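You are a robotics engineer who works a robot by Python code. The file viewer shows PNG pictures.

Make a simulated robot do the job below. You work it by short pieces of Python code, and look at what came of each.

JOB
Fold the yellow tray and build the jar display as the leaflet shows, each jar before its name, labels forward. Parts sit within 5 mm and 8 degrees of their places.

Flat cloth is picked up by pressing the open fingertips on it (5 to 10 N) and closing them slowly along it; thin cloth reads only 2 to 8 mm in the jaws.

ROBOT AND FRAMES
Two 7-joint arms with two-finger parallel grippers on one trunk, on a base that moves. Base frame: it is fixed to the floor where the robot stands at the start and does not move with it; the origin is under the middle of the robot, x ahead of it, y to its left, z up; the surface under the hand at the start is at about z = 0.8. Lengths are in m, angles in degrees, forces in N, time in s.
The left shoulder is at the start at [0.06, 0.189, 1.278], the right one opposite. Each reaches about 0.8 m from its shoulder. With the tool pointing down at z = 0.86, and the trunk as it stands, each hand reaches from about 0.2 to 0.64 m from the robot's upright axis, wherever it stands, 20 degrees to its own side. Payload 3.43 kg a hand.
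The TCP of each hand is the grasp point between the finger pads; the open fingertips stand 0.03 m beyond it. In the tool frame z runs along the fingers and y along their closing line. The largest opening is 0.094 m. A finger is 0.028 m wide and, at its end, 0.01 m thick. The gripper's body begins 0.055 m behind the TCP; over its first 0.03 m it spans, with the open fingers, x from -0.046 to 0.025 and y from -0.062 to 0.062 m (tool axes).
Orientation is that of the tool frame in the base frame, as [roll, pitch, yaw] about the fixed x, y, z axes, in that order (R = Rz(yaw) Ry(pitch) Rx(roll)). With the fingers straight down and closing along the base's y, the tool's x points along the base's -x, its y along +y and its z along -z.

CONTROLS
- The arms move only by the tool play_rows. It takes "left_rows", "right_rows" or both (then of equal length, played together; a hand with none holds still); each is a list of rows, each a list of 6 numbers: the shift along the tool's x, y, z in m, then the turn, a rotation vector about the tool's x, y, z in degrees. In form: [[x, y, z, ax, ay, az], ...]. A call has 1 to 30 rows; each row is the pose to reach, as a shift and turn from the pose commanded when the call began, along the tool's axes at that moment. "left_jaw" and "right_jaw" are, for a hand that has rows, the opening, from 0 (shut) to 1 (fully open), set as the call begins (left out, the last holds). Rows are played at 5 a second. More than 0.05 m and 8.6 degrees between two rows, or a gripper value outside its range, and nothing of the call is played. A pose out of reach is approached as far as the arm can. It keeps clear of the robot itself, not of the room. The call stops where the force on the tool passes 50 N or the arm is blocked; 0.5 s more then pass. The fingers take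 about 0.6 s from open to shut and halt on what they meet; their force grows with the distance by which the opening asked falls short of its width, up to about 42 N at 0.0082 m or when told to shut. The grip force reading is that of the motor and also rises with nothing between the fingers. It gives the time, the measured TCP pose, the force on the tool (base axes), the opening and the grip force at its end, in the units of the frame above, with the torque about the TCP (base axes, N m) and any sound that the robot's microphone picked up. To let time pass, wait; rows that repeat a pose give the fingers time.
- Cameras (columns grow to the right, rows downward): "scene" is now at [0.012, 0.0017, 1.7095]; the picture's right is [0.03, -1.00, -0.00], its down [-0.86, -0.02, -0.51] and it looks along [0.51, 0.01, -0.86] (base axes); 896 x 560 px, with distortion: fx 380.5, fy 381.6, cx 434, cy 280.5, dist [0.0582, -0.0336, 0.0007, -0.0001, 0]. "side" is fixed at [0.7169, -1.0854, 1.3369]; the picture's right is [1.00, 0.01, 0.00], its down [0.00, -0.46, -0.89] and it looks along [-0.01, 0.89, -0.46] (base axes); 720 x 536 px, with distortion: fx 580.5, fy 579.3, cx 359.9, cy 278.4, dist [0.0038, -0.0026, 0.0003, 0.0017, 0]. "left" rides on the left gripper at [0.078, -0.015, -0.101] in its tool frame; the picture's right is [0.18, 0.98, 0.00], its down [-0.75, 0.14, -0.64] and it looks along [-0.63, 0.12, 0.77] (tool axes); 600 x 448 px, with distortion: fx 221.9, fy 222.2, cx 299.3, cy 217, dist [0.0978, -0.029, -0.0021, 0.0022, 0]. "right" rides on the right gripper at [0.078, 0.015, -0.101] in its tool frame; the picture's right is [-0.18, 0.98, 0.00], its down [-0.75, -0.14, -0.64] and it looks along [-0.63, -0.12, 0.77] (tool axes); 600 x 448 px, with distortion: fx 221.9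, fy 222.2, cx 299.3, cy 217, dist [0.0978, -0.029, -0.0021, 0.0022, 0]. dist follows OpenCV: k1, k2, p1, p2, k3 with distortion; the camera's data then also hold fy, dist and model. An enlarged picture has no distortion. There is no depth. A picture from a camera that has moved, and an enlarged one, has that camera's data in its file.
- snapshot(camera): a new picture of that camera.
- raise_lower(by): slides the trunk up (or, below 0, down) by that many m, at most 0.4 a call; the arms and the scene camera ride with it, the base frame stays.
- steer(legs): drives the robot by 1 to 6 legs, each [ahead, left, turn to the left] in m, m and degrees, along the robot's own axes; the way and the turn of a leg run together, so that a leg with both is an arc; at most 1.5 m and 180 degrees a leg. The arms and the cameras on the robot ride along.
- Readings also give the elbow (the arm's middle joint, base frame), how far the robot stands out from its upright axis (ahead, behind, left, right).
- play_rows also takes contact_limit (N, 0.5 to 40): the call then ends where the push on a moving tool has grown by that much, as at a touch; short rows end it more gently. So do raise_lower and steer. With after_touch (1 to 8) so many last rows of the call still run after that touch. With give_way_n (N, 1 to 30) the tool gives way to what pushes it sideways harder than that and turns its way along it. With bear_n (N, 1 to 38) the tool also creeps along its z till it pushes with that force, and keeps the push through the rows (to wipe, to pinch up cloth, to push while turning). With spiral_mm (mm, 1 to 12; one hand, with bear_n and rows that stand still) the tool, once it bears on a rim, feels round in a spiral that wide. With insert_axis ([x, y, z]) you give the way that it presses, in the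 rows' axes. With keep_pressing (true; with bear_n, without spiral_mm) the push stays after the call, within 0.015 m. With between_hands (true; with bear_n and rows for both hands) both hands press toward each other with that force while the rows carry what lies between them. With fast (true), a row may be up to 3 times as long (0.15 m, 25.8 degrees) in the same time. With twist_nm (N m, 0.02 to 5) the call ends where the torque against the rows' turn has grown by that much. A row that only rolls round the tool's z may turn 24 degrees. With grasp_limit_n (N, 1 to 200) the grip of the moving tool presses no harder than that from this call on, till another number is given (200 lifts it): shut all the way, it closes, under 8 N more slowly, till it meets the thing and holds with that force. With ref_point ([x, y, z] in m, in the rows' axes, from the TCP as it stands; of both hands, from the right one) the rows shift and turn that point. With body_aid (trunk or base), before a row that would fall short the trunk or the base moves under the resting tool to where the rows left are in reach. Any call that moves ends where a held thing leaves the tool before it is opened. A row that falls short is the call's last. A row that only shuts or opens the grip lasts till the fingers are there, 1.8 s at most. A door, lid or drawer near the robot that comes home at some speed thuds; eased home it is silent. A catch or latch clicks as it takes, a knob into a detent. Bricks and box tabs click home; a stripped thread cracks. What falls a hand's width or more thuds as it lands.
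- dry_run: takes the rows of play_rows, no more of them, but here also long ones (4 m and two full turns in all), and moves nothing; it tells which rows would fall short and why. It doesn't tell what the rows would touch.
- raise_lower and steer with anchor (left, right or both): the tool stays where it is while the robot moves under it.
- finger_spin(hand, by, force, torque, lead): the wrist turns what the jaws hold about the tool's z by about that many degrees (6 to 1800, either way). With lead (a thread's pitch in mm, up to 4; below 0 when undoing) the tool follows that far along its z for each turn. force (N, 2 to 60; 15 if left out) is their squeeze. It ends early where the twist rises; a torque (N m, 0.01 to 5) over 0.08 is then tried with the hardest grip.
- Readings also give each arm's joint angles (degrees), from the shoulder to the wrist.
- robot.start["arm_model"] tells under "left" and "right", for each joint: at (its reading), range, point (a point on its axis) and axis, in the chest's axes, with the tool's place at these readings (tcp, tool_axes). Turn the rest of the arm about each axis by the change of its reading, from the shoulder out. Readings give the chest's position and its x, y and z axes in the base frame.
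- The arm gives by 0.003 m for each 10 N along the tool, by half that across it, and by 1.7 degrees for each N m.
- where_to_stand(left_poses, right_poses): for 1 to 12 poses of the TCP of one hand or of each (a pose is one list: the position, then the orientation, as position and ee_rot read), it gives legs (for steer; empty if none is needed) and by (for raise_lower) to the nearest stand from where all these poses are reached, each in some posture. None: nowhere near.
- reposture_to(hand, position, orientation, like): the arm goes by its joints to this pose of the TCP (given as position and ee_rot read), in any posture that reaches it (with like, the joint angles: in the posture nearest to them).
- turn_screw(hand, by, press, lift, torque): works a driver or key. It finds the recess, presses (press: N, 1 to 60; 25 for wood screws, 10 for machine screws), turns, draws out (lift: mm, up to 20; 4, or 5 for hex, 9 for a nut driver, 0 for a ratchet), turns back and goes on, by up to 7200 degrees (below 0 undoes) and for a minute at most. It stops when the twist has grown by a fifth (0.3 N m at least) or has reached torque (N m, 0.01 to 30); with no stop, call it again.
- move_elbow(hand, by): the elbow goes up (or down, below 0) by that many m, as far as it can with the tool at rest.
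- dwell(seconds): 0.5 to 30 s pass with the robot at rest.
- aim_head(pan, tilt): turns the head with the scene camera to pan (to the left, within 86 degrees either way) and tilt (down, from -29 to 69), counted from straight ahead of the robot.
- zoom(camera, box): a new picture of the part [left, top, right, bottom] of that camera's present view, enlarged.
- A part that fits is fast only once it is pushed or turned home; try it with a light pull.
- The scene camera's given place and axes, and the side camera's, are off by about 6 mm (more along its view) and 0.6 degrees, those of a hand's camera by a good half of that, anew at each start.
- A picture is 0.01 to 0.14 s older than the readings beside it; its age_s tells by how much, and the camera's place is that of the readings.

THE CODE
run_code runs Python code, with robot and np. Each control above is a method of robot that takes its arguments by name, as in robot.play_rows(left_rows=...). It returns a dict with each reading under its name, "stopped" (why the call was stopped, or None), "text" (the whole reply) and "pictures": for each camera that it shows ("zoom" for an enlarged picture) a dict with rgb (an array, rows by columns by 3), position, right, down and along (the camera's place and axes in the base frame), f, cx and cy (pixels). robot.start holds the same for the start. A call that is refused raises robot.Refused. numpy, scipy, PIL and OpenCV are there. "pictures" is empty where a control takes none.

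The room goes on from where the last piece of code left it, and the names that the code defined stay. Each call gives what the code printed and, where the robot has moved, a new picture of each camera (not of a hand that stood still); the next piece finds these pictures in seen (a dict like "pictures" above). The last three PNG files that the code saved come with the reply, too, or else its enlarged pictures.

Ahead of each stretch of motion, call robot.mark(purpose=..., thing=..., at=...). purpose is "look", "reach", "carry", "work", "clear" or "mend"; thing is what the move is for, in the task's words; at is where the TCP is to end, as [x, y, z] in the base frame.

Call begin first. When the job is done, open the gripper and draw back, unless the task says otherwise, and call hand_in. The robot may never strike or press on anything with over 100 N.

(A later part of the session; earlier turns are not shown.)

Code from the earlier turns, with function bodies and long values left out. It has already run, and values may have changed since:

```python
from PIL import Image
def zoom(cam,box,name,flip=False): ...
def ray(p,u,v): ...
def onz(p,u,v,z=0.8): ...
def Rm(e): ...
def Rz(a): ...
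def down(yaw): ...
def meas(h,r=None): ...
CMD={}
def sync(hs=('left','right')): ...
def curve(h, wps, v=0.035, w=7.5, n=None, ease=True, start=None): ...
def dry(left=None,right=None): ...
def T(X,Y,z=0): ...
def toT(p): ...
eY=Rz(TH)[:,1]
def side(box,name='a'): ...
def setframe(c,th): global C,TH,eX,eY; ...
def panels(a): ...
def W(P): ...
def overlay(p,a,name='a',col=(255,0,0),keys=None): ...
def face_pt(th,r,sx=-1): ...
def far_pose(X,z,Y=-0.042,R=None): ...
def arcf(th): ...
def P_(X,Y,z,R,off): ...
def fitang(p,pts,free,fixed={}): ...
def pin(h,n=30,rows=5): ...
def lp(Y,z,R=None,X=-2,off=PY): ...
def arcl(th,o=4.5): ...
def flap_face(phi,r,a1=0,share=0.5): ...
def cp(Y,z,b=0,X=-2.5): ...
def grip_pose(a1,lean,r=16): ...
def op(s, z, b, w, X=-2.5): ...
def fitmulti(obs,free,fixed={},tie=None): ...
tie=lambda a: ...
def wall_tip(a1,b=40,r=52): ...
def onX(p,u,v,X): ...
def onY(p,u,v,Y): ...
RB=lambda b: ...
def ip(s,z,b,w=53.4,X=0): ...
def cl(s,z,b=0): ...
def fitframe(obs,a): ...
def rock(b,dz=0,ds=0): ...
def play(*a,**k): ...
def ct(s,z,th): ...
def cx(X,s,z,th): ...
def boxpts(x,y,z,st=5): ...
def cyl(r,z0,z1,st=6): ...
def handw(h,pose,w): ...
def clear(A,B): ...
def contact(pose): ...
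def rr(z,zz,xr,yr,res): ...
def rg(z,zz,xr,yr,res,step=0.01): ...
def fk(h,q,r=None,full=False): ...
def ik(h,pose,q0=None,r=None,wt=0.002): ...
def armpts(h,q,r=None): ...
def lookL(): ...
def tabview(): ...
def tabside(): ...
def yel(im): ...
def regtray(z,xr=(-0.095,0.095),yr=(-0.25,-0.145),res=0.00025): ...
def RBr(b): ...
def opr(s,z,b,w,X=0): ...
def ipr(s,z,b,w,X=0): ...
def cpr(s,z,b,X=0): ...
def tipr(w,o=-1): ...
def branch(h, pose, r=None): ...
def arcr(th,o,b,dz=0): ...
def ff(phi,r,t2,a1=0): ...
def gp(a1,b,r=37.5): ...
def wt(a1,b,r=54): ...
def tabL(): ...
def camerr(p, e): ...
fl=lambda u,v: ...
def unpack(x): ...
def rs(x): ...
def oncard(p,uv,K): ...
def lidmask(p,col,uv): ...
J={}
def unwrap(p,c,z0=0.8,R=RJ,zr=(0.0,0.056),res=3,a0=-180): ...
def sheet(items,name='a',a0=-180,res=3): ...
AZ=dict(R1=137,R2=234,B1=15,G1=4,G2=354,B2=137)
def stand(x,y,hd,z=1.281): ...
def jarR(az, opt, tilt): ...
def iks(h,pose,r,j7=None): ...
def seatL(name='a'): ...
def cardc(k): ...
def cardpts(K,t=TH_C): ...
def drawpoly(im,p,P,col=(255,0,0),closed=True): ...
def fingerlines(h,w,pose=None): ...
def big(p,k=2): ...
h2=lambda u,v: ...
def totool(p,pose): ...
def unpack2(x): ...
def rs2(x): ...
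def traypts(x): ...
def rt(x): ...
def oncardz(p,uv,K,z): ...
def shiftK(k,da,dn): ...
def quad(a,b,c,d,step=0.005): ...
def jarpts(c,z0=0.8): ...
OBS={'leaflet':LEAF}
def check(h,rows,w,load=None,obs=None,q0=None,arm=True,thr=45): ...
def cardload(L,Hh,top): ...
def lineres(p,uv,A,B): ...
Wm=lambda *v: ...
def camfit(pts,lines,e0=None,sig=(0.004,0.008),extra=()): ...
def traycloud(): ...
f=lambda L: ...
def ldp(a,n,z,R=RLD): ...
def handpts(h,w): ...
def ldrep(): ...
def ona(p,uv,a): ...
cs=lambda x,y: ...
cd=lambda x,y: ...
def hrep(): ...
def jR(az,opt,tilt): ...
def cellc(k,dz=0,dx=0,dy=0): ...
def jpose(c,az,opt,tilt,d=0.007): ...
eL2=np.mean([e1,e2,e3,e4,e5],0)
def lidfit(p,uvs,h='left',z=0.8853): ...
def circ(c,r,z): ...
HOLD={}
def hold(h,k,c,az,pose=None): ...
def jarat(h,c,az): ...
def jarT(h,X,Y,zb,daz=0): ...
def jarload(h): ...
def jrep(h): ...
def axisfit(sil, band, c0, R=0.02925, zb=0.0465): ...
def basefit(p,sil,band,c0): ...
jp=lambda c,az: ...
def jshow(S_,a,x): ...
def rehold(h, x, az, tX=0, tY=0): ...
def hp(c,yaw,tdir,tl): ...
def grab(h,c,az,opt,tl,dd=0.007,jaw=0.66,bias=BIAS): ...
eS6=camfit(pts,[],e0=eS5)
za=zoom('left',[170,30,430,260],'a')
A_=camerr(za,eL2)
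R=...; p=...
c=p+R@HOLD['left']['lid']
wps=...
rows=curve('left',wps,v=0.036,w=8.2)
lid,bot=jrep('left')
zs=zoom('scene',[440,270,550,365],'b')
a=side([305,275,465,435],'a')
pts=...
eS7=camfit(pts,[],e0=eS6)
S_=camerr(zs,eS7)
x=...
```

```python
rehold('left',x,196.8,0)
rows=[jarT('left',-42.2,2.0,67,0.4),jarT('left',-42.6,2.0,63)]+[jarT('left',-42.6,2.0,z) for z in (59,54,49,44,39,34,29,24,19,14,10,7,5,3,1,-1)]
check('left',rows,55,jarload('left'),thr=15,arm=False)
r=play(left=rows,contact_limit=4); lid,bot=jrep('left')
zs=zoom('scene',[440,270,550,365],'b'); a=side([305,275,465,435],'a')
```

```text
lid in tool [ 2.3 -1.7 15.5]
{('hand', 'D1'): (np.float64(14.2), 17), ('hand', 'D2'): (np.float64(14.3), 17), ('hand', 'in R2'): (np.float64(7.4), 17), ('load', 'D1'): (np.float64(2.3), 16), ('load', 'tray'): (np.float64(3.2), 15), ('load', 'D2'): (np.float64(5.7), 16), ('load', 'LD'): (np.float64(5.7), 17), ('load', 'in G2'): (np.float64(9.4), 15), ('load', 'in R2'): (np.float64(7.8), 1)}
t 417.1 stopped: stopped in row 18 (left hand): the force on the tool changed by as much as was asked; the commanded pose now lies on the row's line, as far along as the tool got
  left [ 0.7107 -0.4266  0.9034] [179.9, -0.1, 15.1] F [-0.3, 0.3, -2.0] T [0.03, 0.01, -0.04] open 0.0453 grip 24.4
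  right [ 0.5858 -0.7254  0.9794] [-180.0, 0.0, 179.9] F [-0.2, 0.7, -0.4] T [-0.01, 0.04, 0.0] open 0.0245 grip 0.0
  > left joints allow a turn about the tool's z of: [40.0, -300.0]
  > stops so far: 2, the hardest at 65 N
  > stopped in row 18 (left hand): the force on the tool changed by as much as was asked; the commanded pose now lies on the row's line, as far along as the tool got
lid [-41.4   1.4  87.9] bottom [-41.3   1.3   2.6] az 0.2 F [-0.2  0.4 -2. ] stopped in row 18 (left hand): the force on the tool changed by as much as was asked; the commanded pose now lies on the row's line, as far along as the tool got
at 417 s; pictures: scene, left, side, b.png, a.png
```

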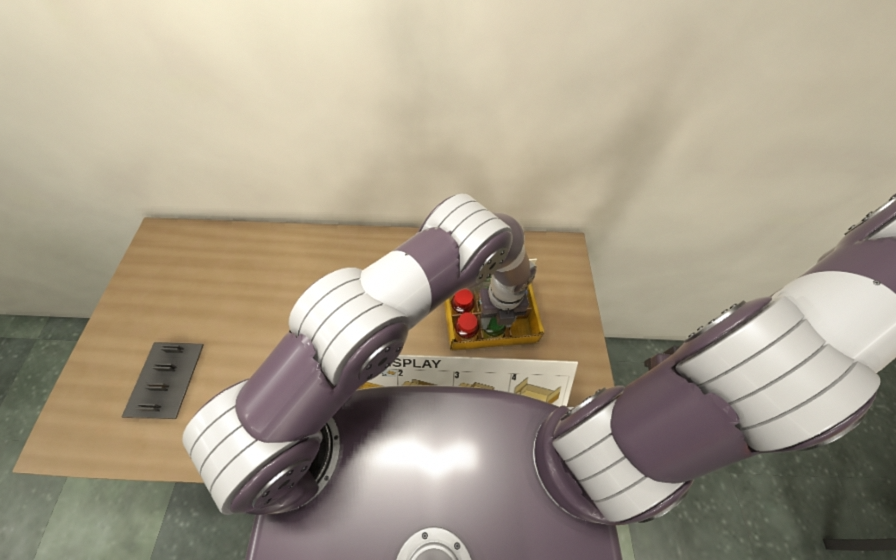

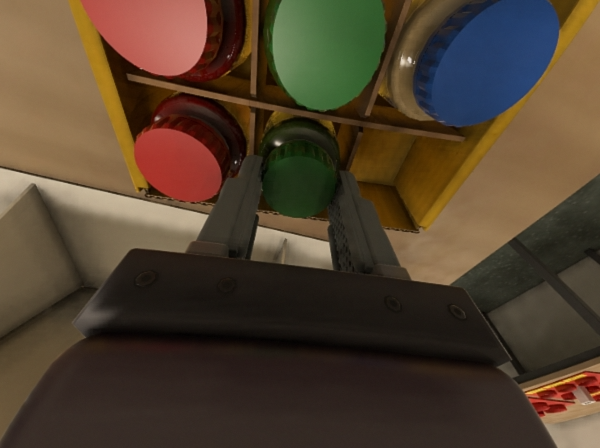

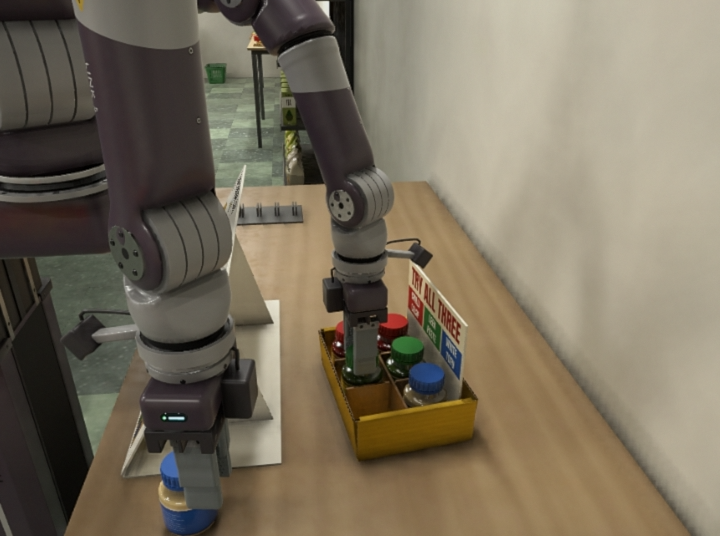

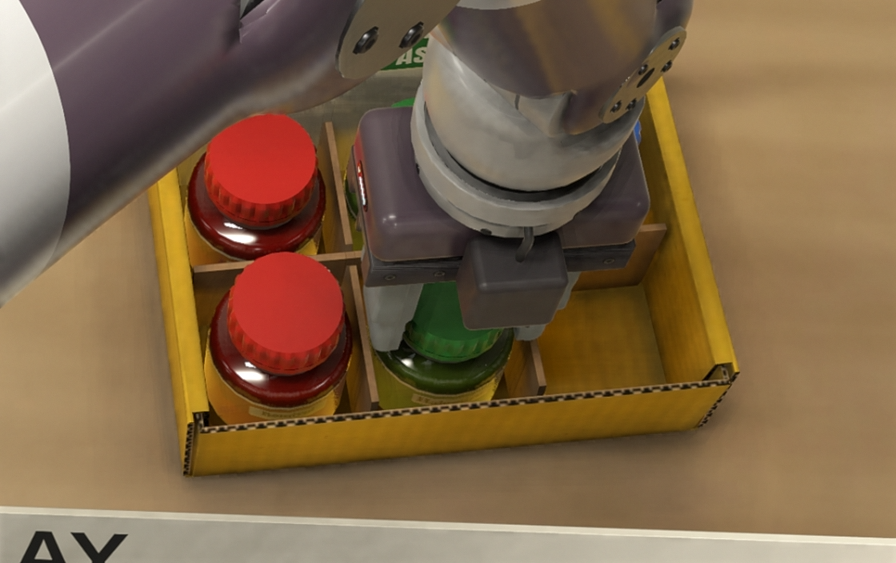

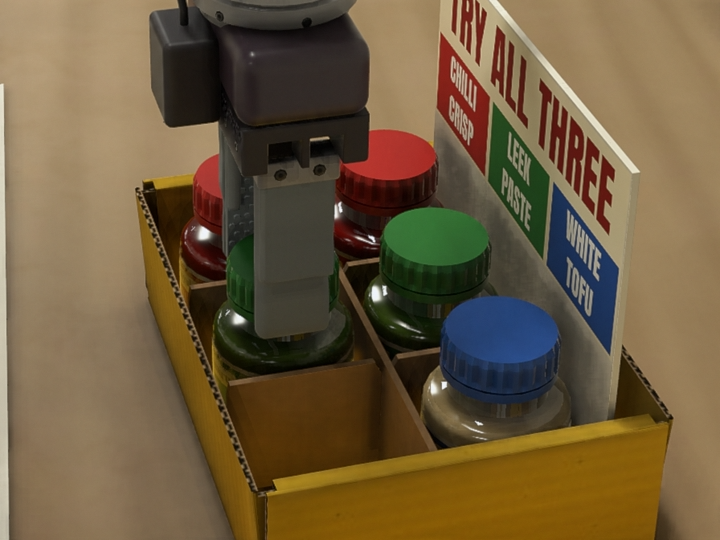

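```python
OBS['in G1']=jarpts(T(-0.0415,0.001),0.8028)
CMD['left']=jarT('left',-42.6,2.0,1.5)
p0,R0_=CMD['left']
robot.mark(purpose='clear',thing='green leek paste jar',at=[0.665,-0.10,0.99])
r=play(left=[CMD['left']],left_jaw=0.585,quiet=True); print(r['left_opening'])
lift=[(p0+[0,0,z],R0_) for z in (0.010,0.028)]
Lrows=lift+curve('left',[(p0+eY*0.016+[0,0,0.052],R0_),([0.685,-0.25,0.98],down(-150)),([0.665,-0.10,0.99],down(-125))],v=0.04,start=lift[-1])
check('left',Lrows,55)
sync(('right',)); CMD['right']=(CMD['right'][0],down(-0.1))
k='B2'; pk=jpose(J[k],AZ[k],'C',0)
Rrows=curve('right',[(pk[0]+[0.018,-0.04,0.06],down(38)),(pk[0]+[0.001,-0.004,0.036],pk[1]),(pk[0]+[0,0,0.024],pk[1])],v=0.03,w=7,n=len(Lrows))
print(len(Lrows)); check('right',Rrows+[pk],62); dry(left=Lrows,right=Rrows+[pk])
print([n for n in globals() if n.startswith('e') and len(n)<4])
```

```text
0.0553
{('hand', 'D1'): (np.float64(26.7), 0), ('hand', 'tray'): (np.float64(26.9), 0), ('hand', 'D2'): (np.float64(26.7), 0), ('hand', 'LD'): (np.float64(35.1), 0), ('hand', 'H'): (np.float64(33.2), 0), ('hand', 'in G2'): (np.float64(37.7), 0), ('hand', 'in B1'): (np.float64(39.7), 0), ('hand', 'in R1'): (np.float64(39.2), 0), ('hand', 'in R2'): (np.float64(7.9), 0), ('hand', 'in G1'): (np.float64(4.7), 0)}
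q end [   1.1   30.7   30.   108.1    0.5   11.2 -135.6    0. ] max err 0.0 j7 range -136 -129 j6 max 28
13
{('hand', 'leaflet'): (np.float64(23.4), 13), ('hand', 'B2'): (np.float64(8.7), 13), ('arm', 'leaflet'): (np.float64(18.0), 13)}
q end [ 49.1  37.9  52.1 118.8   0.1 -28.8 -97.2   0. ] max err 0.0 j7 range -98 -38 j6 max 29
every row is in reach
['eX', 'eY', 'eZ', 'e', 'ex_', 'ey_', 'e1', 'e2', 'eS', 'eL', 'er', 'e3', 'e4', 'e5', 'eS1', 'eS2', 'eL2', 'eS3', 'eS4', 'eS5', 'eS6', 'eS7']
at 418 s; pictures: scene, left, side
```

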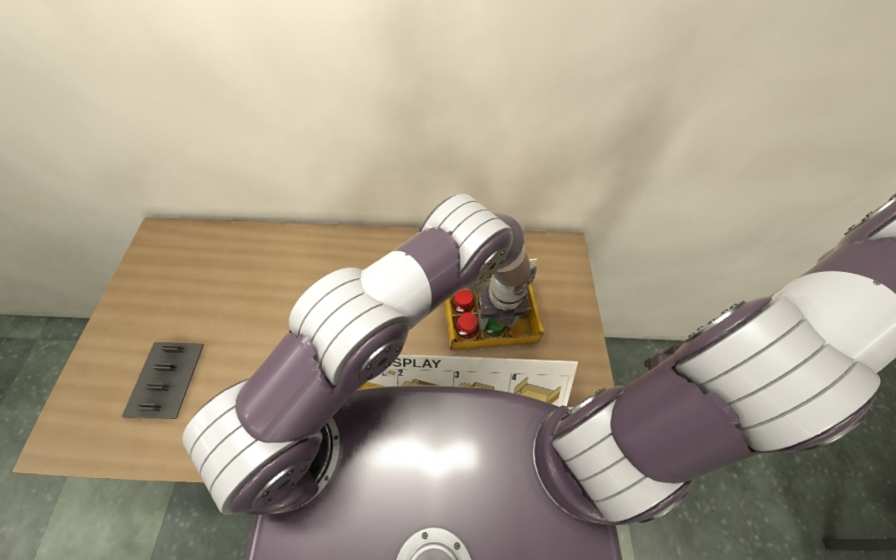

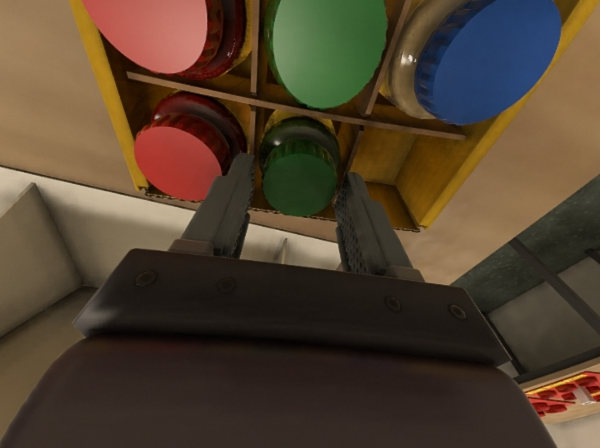

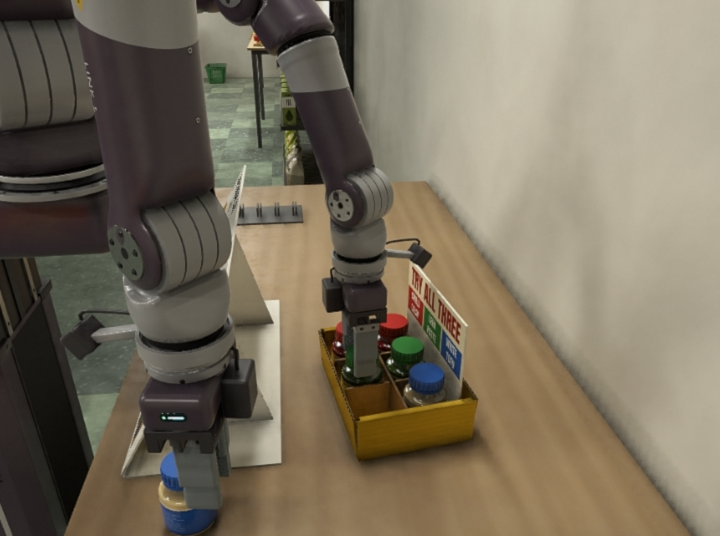

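```python
robot.mark(purpose='reach',thing='blue white tofu jar',at=[float(x) for x in pk[0]])
r=play(left=Lrows,right=Rrows,right_jaw=0.66); print((meas('right')[0]-CMD['right'][0])*1000, r['right_joint angles'])
za=zoom('right',[170,30,430,260],'a'); zs=zoom('scene',[430,240,560,360],'b'); a=side([120,400,260,536],'c')
```

```text
t 420.6 stopped: None
  left [ 0.6632 -0.099   0.9916] [179.6, -0.5, 54.7] F [0.4, 0.2, 0.6] T [0.01, -0.03, 0.02] open 0.0553 grip 0.0
  right [ 0.5245 -0.6298  0.9227] [179.9, 0.1, -123.0] F [0.0, 0.0, 0.2] T [-0.01, 0.0, 0.03] open 0.0625 grip 0.0
  > left joints allow a turn about the tool's z of: [30.0, -300.0]
  > right joints allow a turn about the tool's z of: [280.0, -80.0]
  > stops so far: 2, the hardest at 65 N
[-1.2  0.5 -1.6] [49.7, -8.6, 94.2, 97.5, -1.7, -3.0, -96.0]
at 421 s; pictures: scene, right, left, side, a.png, b.png, c.png
```

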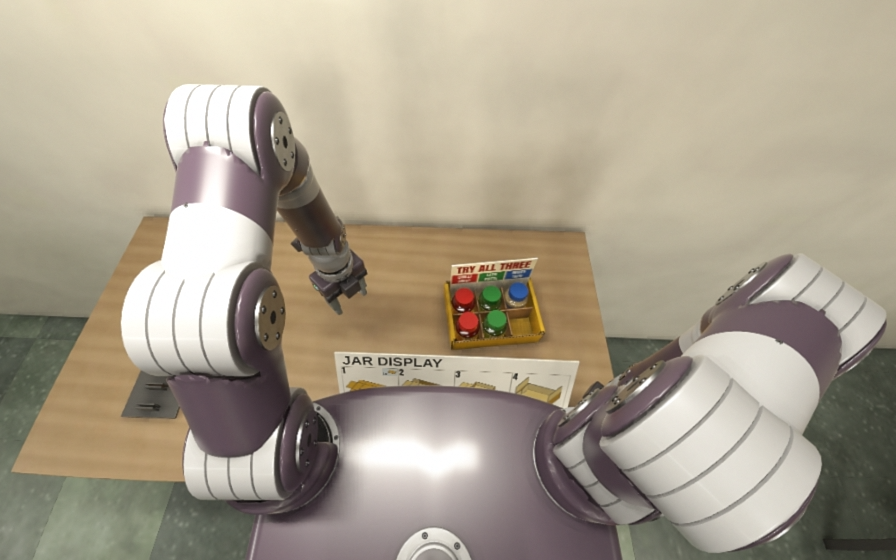

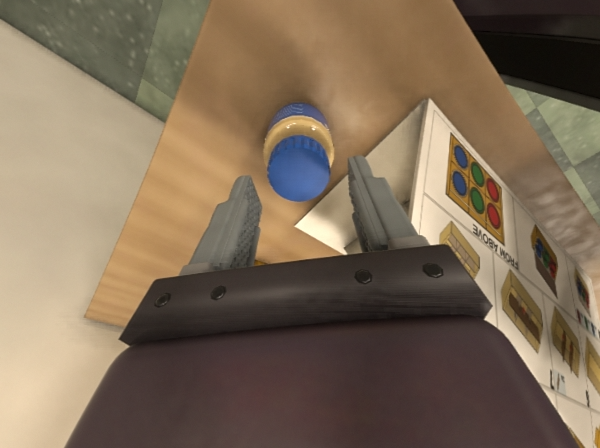

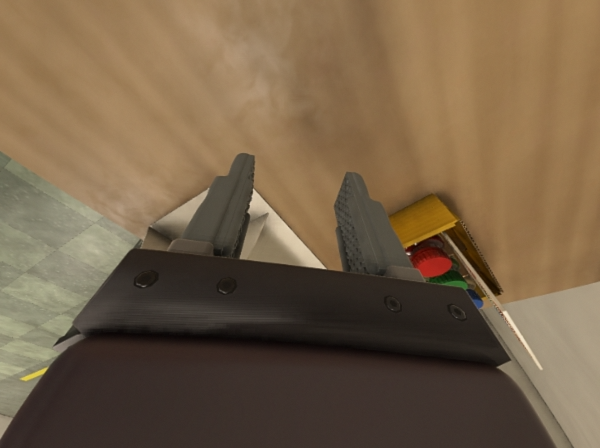

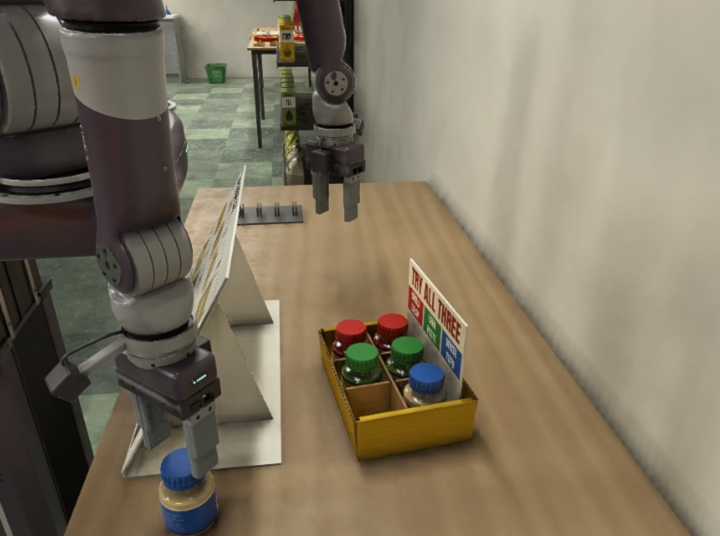

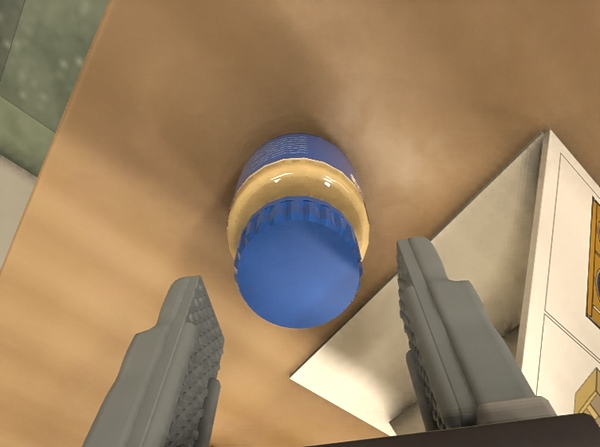

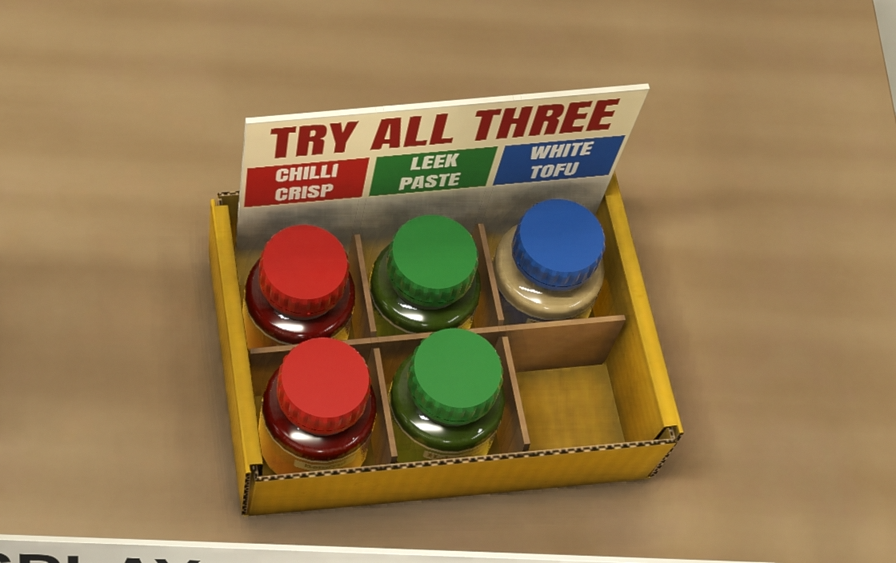

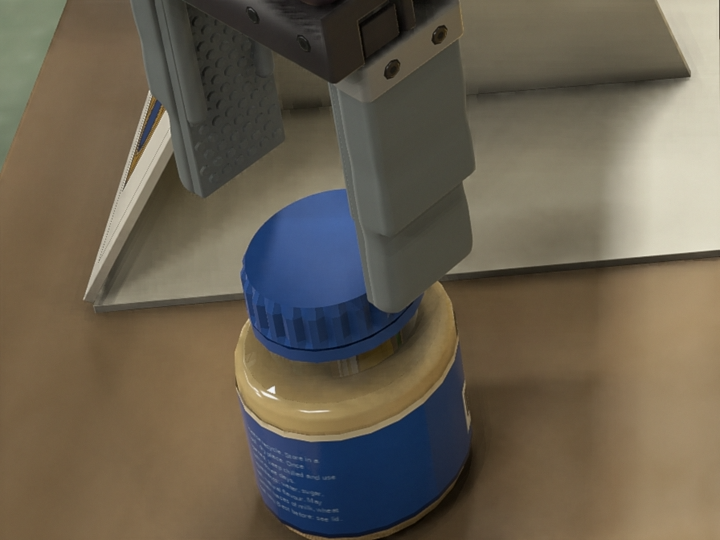

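```python
at=totool(za,meas('right')); F_=[]
for uv in [(199,277),(397,241)]:
    o,d=ray(at,*uv); X=o+d*(0.03-o[2])/d[2]; F_.append(X); print('finger',np.round(X*1000,1))
c=lidfit(za,[(297,221),(236,277),(359,272),(298,328),(253,238),(341,236),(255,313),(343,311)],h='right')
cs_=basefit(a,[(236,385),(461,350)],[(330,438),(270,428),(420,402)],J['B2'])
p,R=meas('right'); print('side, in tool',np.round(R.T@(cs_-p)*1000,1))
im=a['rgb'].copy()
for L in fingerlines('right',0.0625): drawpoly(im,a,L,(255,0,0),False)
Image.fromarray(im).save('c.png')
sheet([('B2 side',unwrap(a,cs_,a0=100)),('B2 hand',unwrap(za,c,a0=100))],'b',a0=100)
```

```text
finger [ 10.  -32.4  30. ]
finger [10.8 32.  30. ]
lid [ 0.5262 -0.6298  0.8853] r 21.2 res [-0.2  0.3  0.1 -0.2 -0.1  0.1  0.   0.1] in tool [-0.8 -1.6 37.4]
[ 0.5257 -0.6297] was [ 0.5257 -0.6303] [ 0.  0. -0. -0.  0.]
side, in tool [-0.7 -1.  37.4]
at 421 s; pictures: c.png, b.png
```

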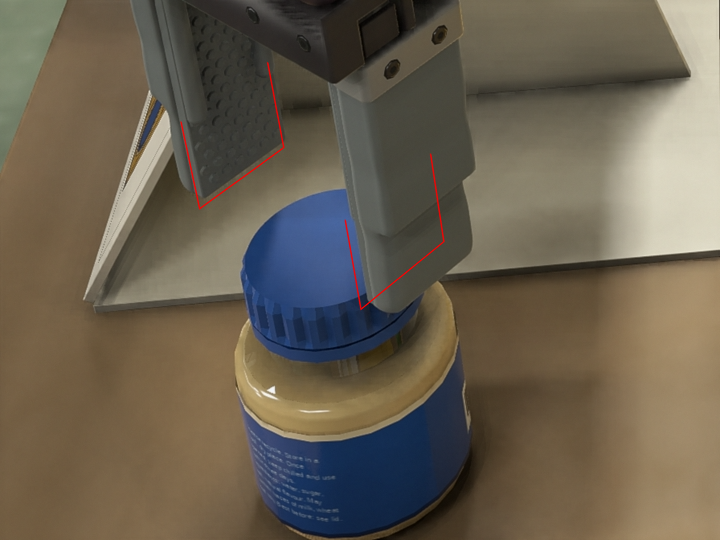

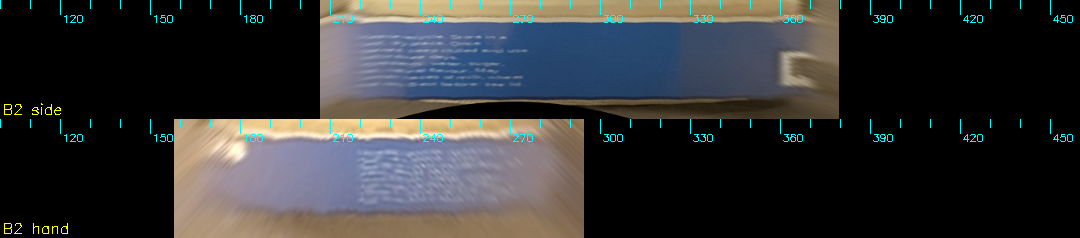

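```python
c=grab('right',(c+cs_)/2,147.3,'C',0,0.008,bias=np.zeros(3))
if c is not None:
    OBS.pop('B2',None); p,R=CMD['right']; HOLD['right']=dict(k='B2',lid=np.array([0,0,0.0165]),Rj=R.T@Rz(147.3)); c=p+R@HOLD['right']['lid']
    wps=[jarat('right',c+[0.004,-0.008,0.025],147.3),jarat('right',c+[0.04,-0.018,0.06],154),jarat('right',[0.655,-0.62,0.968],174),jarT('right',-47,-110,82,-3),jarT('right',-43,-68,76),jarT('right',-42.3,-66.3,71)]
    rows=curve('right',wps,v=0.028,w=8.2); print(len(rows)); check('right',rows,45,jarload('right'),thr=50); dry(right=rows+[jarT('right',-41,-66,2)])
za=zoom('right',[170,30,430,260],'a')
```

```text
move [  1.5   0.1 -23.4]
left over [1.  1.4 1.8] [1.0439 0.0157 0.4   ]
t 423.0 stopped: None
  left [ 0.6629 -0.0989  0.9917] [179.7, -0.6, 54.6] F [0.9, -0.6, -0.4] T [-0.01, 0.0, 0.04] open 0.0553 grip 0.1
  right [ 0.5268 -0.6279  0.9015] [179.7, 0.0, -122.4] F [-0.1, 0.2, 2.4] T [0.09, 0.09, -0.03] open 0.0454 grip 24.8
  > right joints allow a turn about the tool's z of: [270.0, -80.0]
  > stops so far: 2, the hardest at 65 N
14
{('hand', 'leaflet'): (np.float64(28.4), 0), ('load', 'tray'): (np.float64(7.0), 13), ('load', 'D2'): (np.float64(16.1), 13), ('load', 'LD'): (np.float64(16.5), 13), ('load', 'in G2'): (np.float64(37.7), 13), ('load', 'in B1'): (np.float64(12.6), 13), ('load', 'in G1'): (np.float64(12.3), 13), ('arm', 'leaflet'): (np.float64(24.9), 0)}
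q end [  2.4  11.8  68.8  77.6  -0.   21.8 -99.2   0. ] max err 0.0 j7 range -104 -98 j6 max 24
every row is in reach
at 423 s; pictures: scene, right, side, a.png
```

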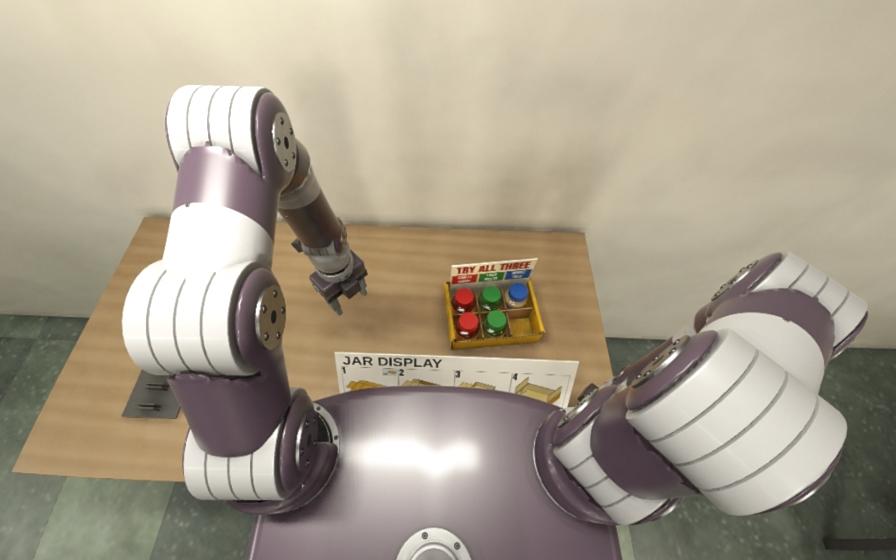

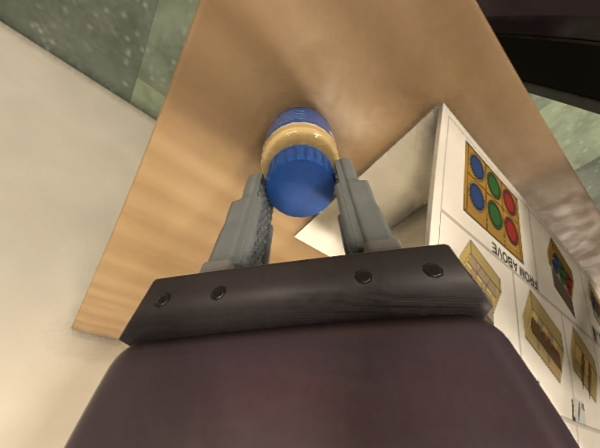

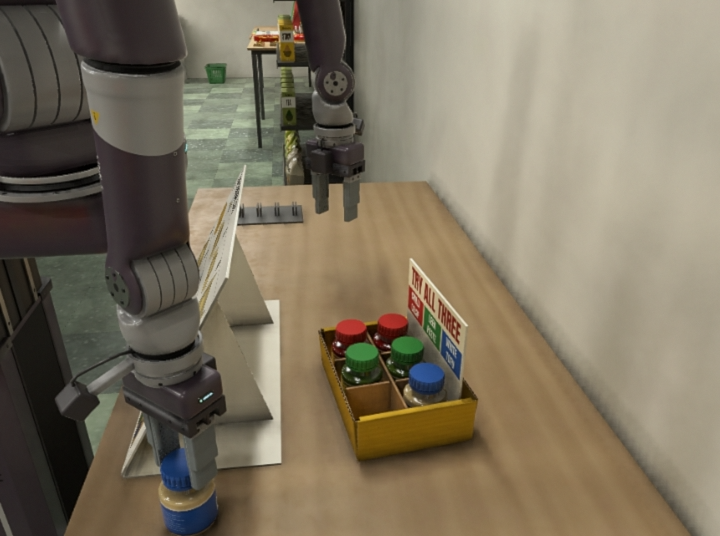

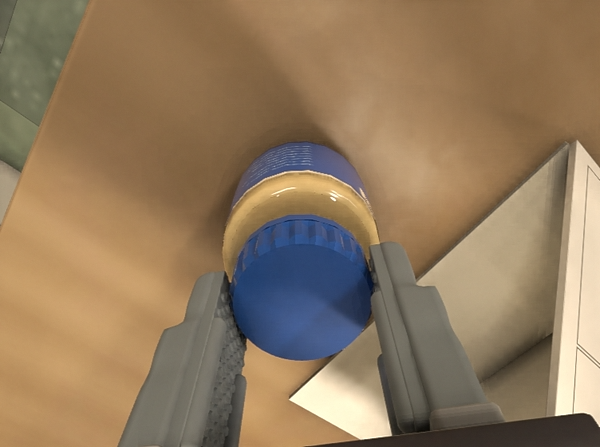

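```python
robot.mark(purpose='carry',thing='blue white tofu jar',at=[float(x) for x in jarT('right',-41.7,-66,2.8)[0]])
r=play(right=rows); lid,bot=jrep('right')
zs=zoom('scene',[460,265,570,360],'b'); a=side([305,300,465,460],'a'); za=zoom('right',[130,0,470,260],'c')
```

```text
t 426.3 stopped: None
  left [ 0.663  -0.0987  0.9917] [179.7, -0.6, 54.7] F [-0.2, -0.3, 0.8] T [-0.01, 0.01, 0.0] open 0.0553 grip 0.0
  right [ 0.7319 -0.4893  0.971 ] [179.8, 0.2, -74.2] F [-0.8, 0.0, -2.4] T [0.01, 0.01, -0.01] open 0.0454 grip 24.6
  > right joints allow a turn about the tool's z of: [270.0, -70.0]
  > stops so far: 2, the hardest at 65 N
lid [-40.5 -66.2 154.5] bottom [-40.8 -65.9  69.2] az -0.0 F [-0.8  0.2 -2.4] None
at 426 s; pictures: scene, right, side, b.png, a.png, c.png
```

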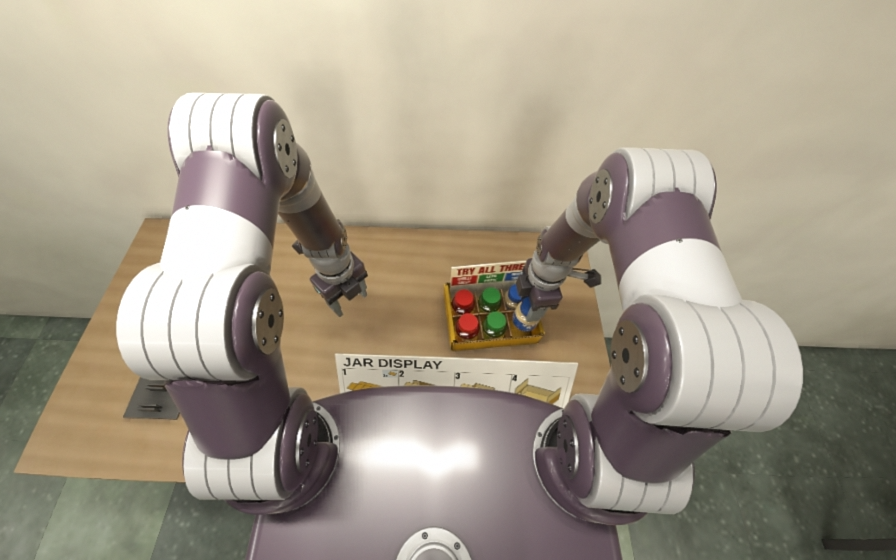

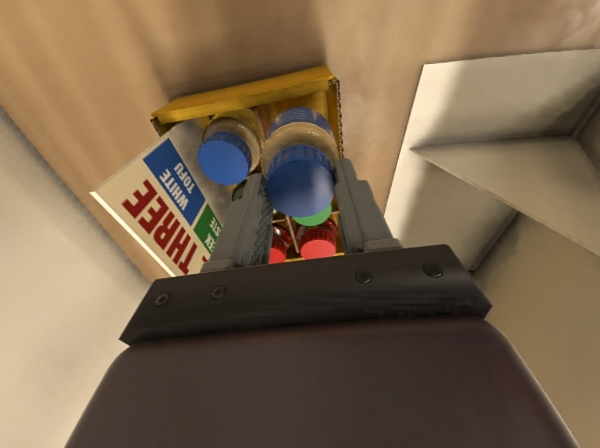

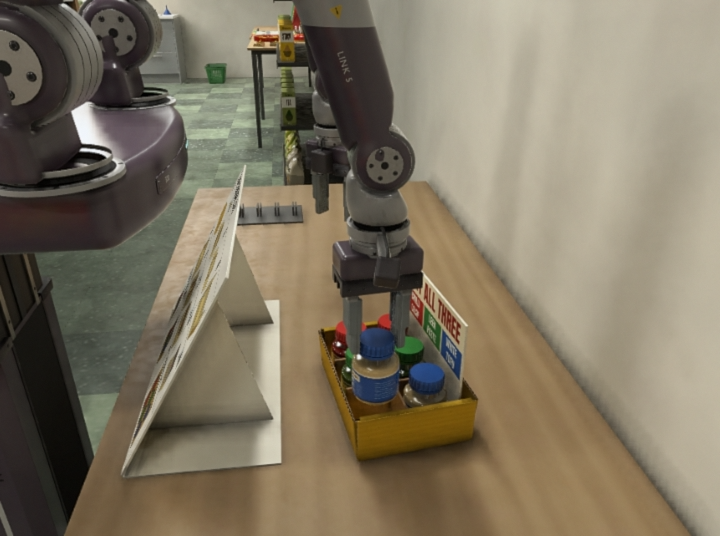

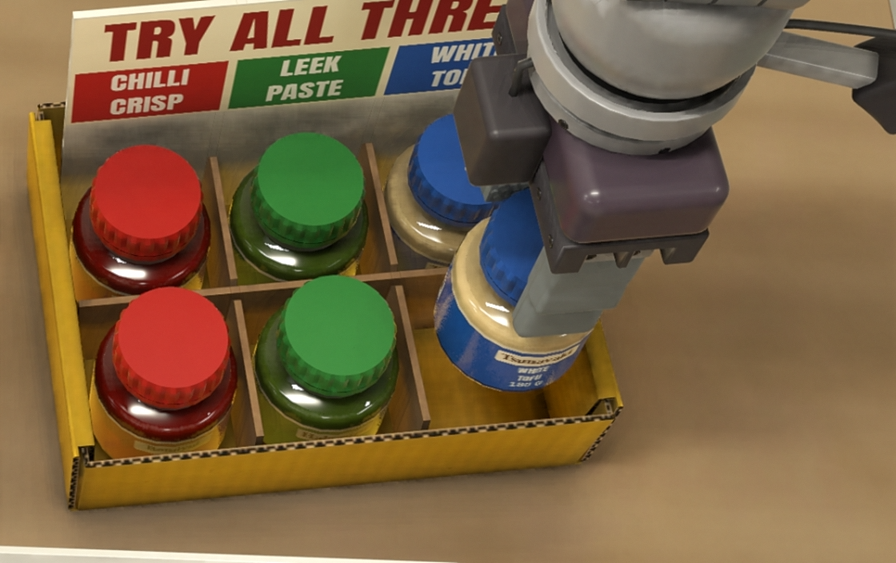

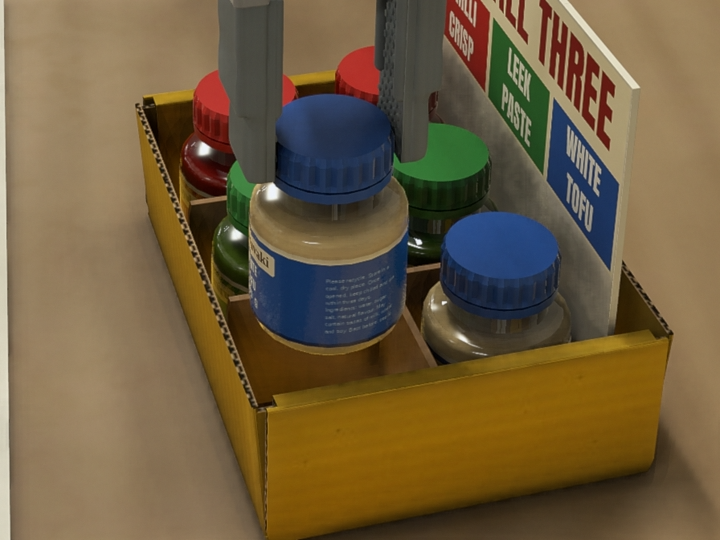

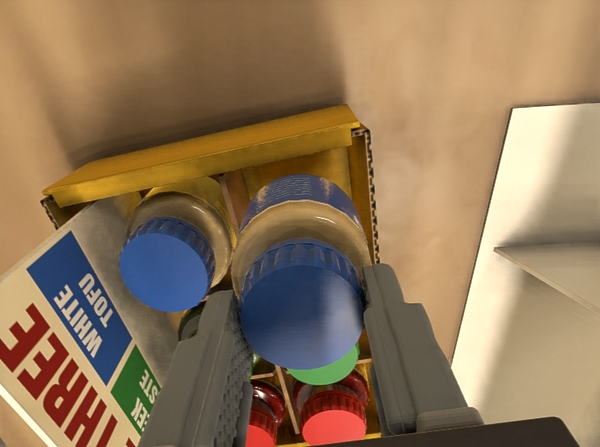

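```python
pts=[(zs,(259,436),(-72.3,35.7,55.6)),(zs,(425,420),(-72.2,-31.5,55.6)),(zs,(79,305),(-8.0,99.6,55.6)),(zs,(399,286),(-13.1,-31.7,55.6)),(zs,(238,300),(-13.3,35.5,55.6))]
print(np.round(toT(onz(a,229,299,0.8556))*1000,1),np.round(toT(onz(a,190,203,0.8556))*1000,1))
eS8=camfit(pts,[],e0=eS7); S_=camerr(zs,eS8)
x=axisfit([(a,(249,230)),(a,(409,232)),(S_,(435,310)),(S_,(578,358))],[(a,(330,261)),(a,(265,245)),(a,(392,246)),(S_,(530,354)),(S_,(468,320)),(S_,(575,344))],bot)
sheet([('scene',unwrap(S_,x,x[2],a0=60)),('side',unwrap(a,x,x[2],a0=60))],'c',a0=60)
jshow(S_,a,x)
```

```text
[-72.  -31.4  55.6] [-72.4  35.9  55.6]
e [ 0.3 -0.5 -1.4] [-0.54  0.03  0.33] res [ 0.4  0.2  1.   0.2  0.9 -1.4 -0.9 -0.1 -1.4  1.1]
axis [-42.9 -67.5  68.9] res [-0.2  0.5 -0.5 -0.1 -0.6  0.4  0.1  0.5  0.5 -0.1 -0. ]
at 426 s; pictures: c.png, b.png
```

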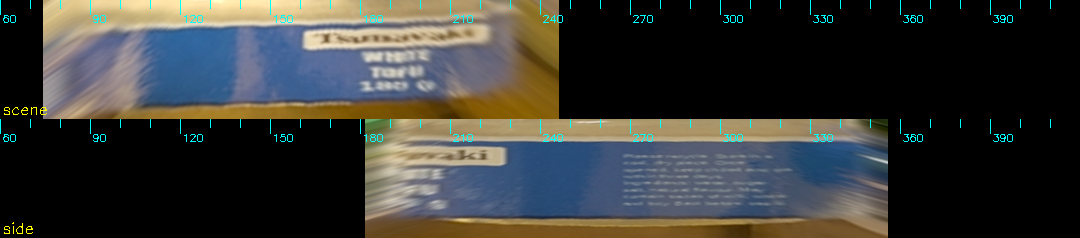

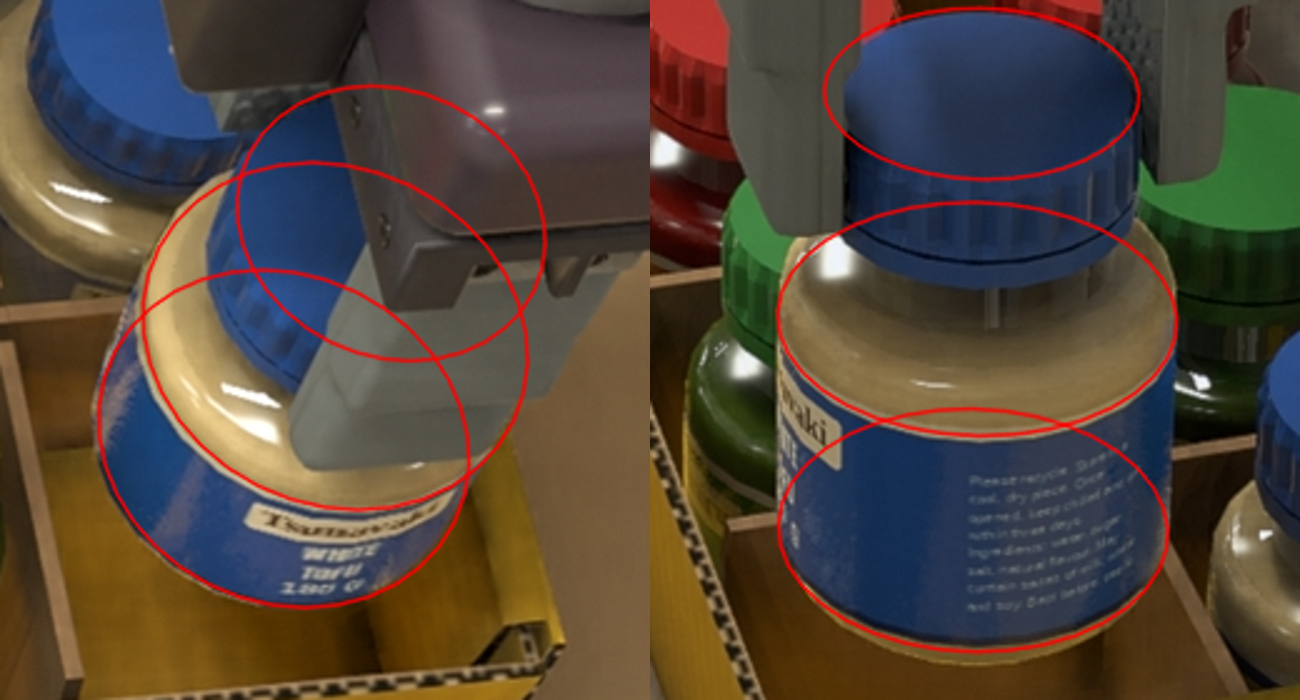

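```python
rehold('right',x+eY*0.0003,194.6,0)
rows=[jarT('right',-42.2,-65.9,67.5,-0.5),jarT('right',-41.8,-65.5,63)]+[jarT('right',-41.8,-65.5,z) for z in (59,54,49,44,39,34,29,24,19,14,10,7,5,3,1,-1)]
check('right',rows,55,jarload('right'),thr=15,arm=False)
r=play(right=rows,contact_limit=4); lid,bot=jrep('right')
zs=zoom('scene',[460,265,570,360],'b'); a=side([305,300,465,460],'a')
```

```text
lid in tool [ 0.9  0.6 18.6]
{('hand', 'tray'): (np.float64(9.2), 17), ('hand', 'in B1'): (np.float64(7.0), 17), ('load', 'tray'): (np.float64(4.1), 15), ('load', 'D2'): (np.float64(4.0), 13), ('load', 'LD'): (np.float64(4.8), 5), ('load', 'in B1'): (np.float64(9.3), 15), ('load', 'in G1'): (np.float64(8.3), 1)}
t 430.5 stopped: stopped in row 18 (right hand): the force on the tool changed by as much as was asked; the commanded pose now lies on the row's line, as far along as the tool got
  left [ 0.6629 -0.0985  0.9917] [179.7, -0.6, 54.7] F [0.1, -0.5, 0.2] T [0.0, 0.0, -0.03] open 0.0553 grip 0.0
  right [ 0.7318 -0.4866  0.9047] [179.9, 0.1, -72.8] F [0.3, -0.3, -1.3] T [0.0, -0.01, -0.01] open 0.0454 grip 24.1
  > right joints allow a turn about the tool's z of: [270.0, -70.0]
  > stops so far: 2, the hardest at 65 N
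  > stopped in row 18 (right hand): the force on the tool changed by as much as was asked; the commanded pose now lies on the row's line, as far along as the tool got
lid [-40.4 -64.5  86.1] bottom [-40.5 -64.4   0.8] az 0.1 F [ 0.2 -0.4 -1.3] stopped in row 18 (right hand): the force on the tool changed by as much as was asked; the commanded pose now lies on the row's line, as far along as the tool got
at 431 s; pictures: scene, right, side, b.png, a.png
```

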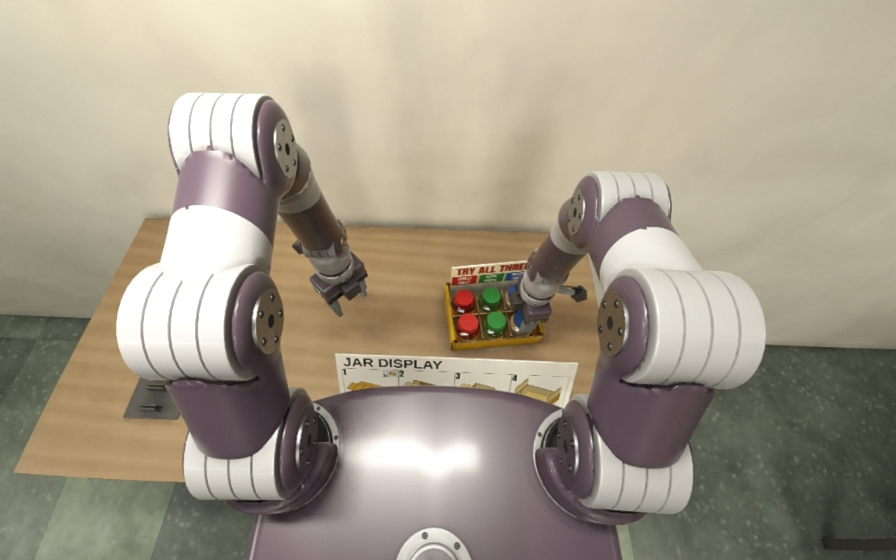

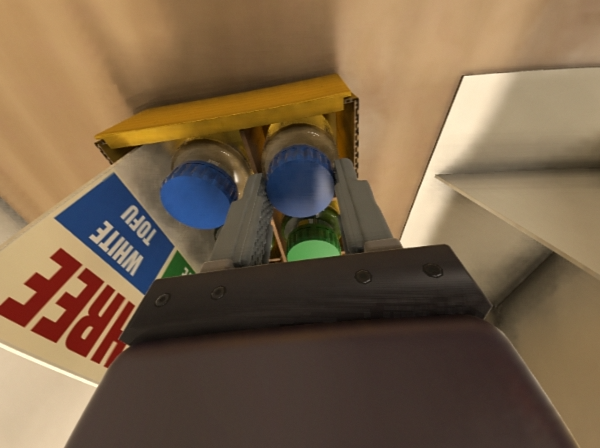

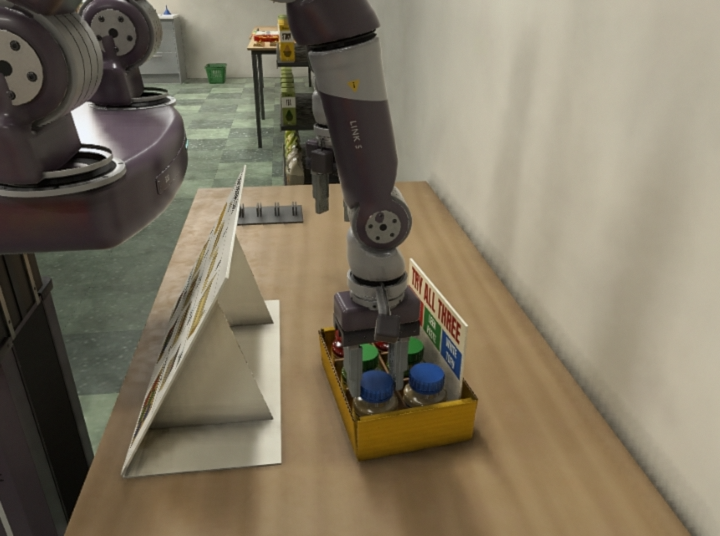

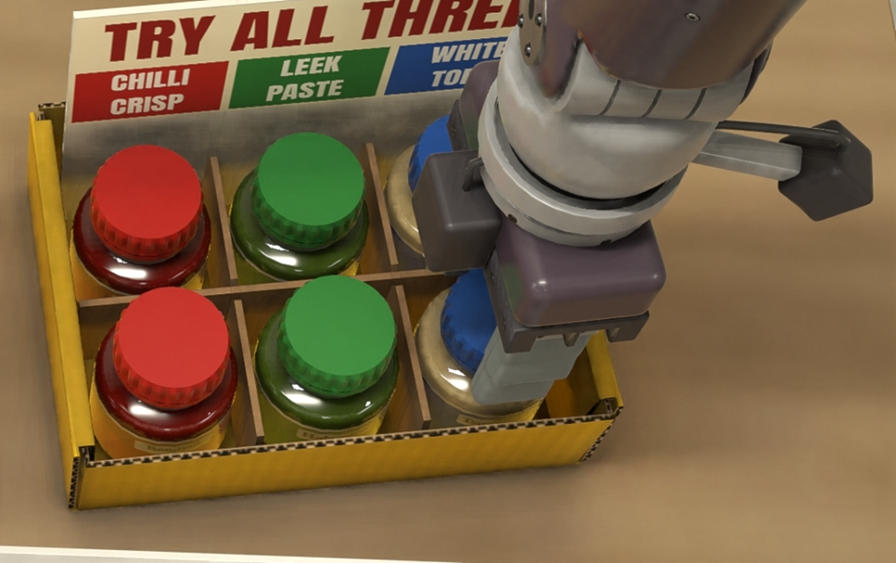

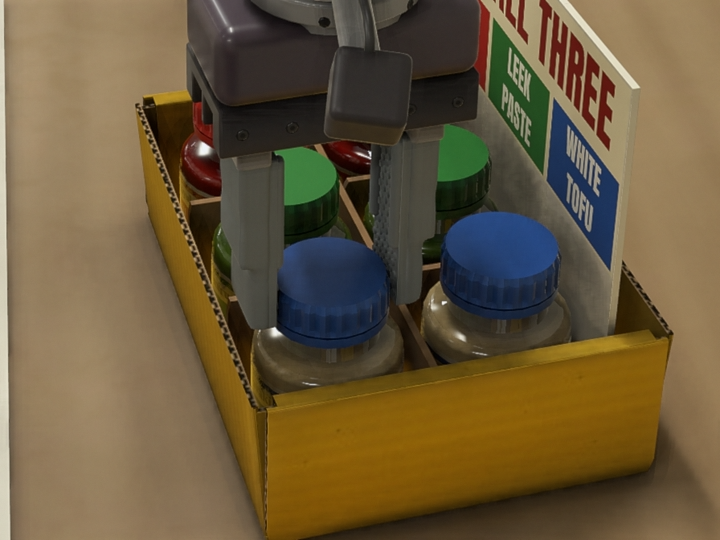

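```python
OBS['in B2']=jarpts(T(-0.0415,-0.0655),0.8028)
CMD['right']=jarT('right',-41.6,-65.3,1.0)
p0,R0_=CMD['right']
robot.mark(purpose='clear',thing='blue white tofu jar',at=[0.62,-0.725,0.99])
r=play(right=[CMD['right']],right_jaw=0.58,quiet=True); print(r['right_opening'])
lift=[(p0+[0,0,z],R0_) for z in (0.010,0.028)]
rows=lift+curve('right',[(p0-eY*0.016+[0,0,0.052],R0_),([0.70,-0.62,0.98],down(85)),([0.62,-0.725,0.99],down(58))],v=0.04,start=lift[-1])
check('right',rows,55); dry(right=rows)
assert r['right_opening']>0.051
r=play(right=rows)
zs=zoom('scene',[430,245,560,360],'b'); a=side([300,245,510,470],'a')
```

```text
0.0542
{('hand', 'tray'): (np.float64(21.2), 0), ('hand', 'D2'): (np.float64(33.8), 0), ('hand', 'LD'): (np.float64(29.5), 0), ('hand', 'in G2'): (np.float64(35.9), 0), ('hand', 'in B1'): (np.float64(7.1), 0), ('hand', 'in G1'): (np.float64(35.5), 0), ('hand', 'in B2'): (np.float64(5.0), 0)}
q end [  51.8    8.    64.    92.3    0.1   15.8 -100.9    0. ] max err 0.0 j7 range -103 -100 j6 max 18
every row is in reach
t 433.7 stopped: None
  left [ 0.6622 -0.0992  0.9915] [179.7, -0.6, 54.7] F [-0.1, -0.7, -0.5] T [0.01, 0.02, -0.02] open 0.0553 grip 0.0
  right [ 0.6175 -0.7252  0.9873] [179.9, 0.1, -122.1] F [0.2, -1.1, -0.2] T [-0.01, -0.04, 0.01] open 0.0542 grip 0.0
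  > right joints allow a turn about the tool's z of: [270.0, -70.0]
  > stops so far: 2, the hardest at 65 N
at 434 s; pictures: scene, right, side, b.png, a.png
```

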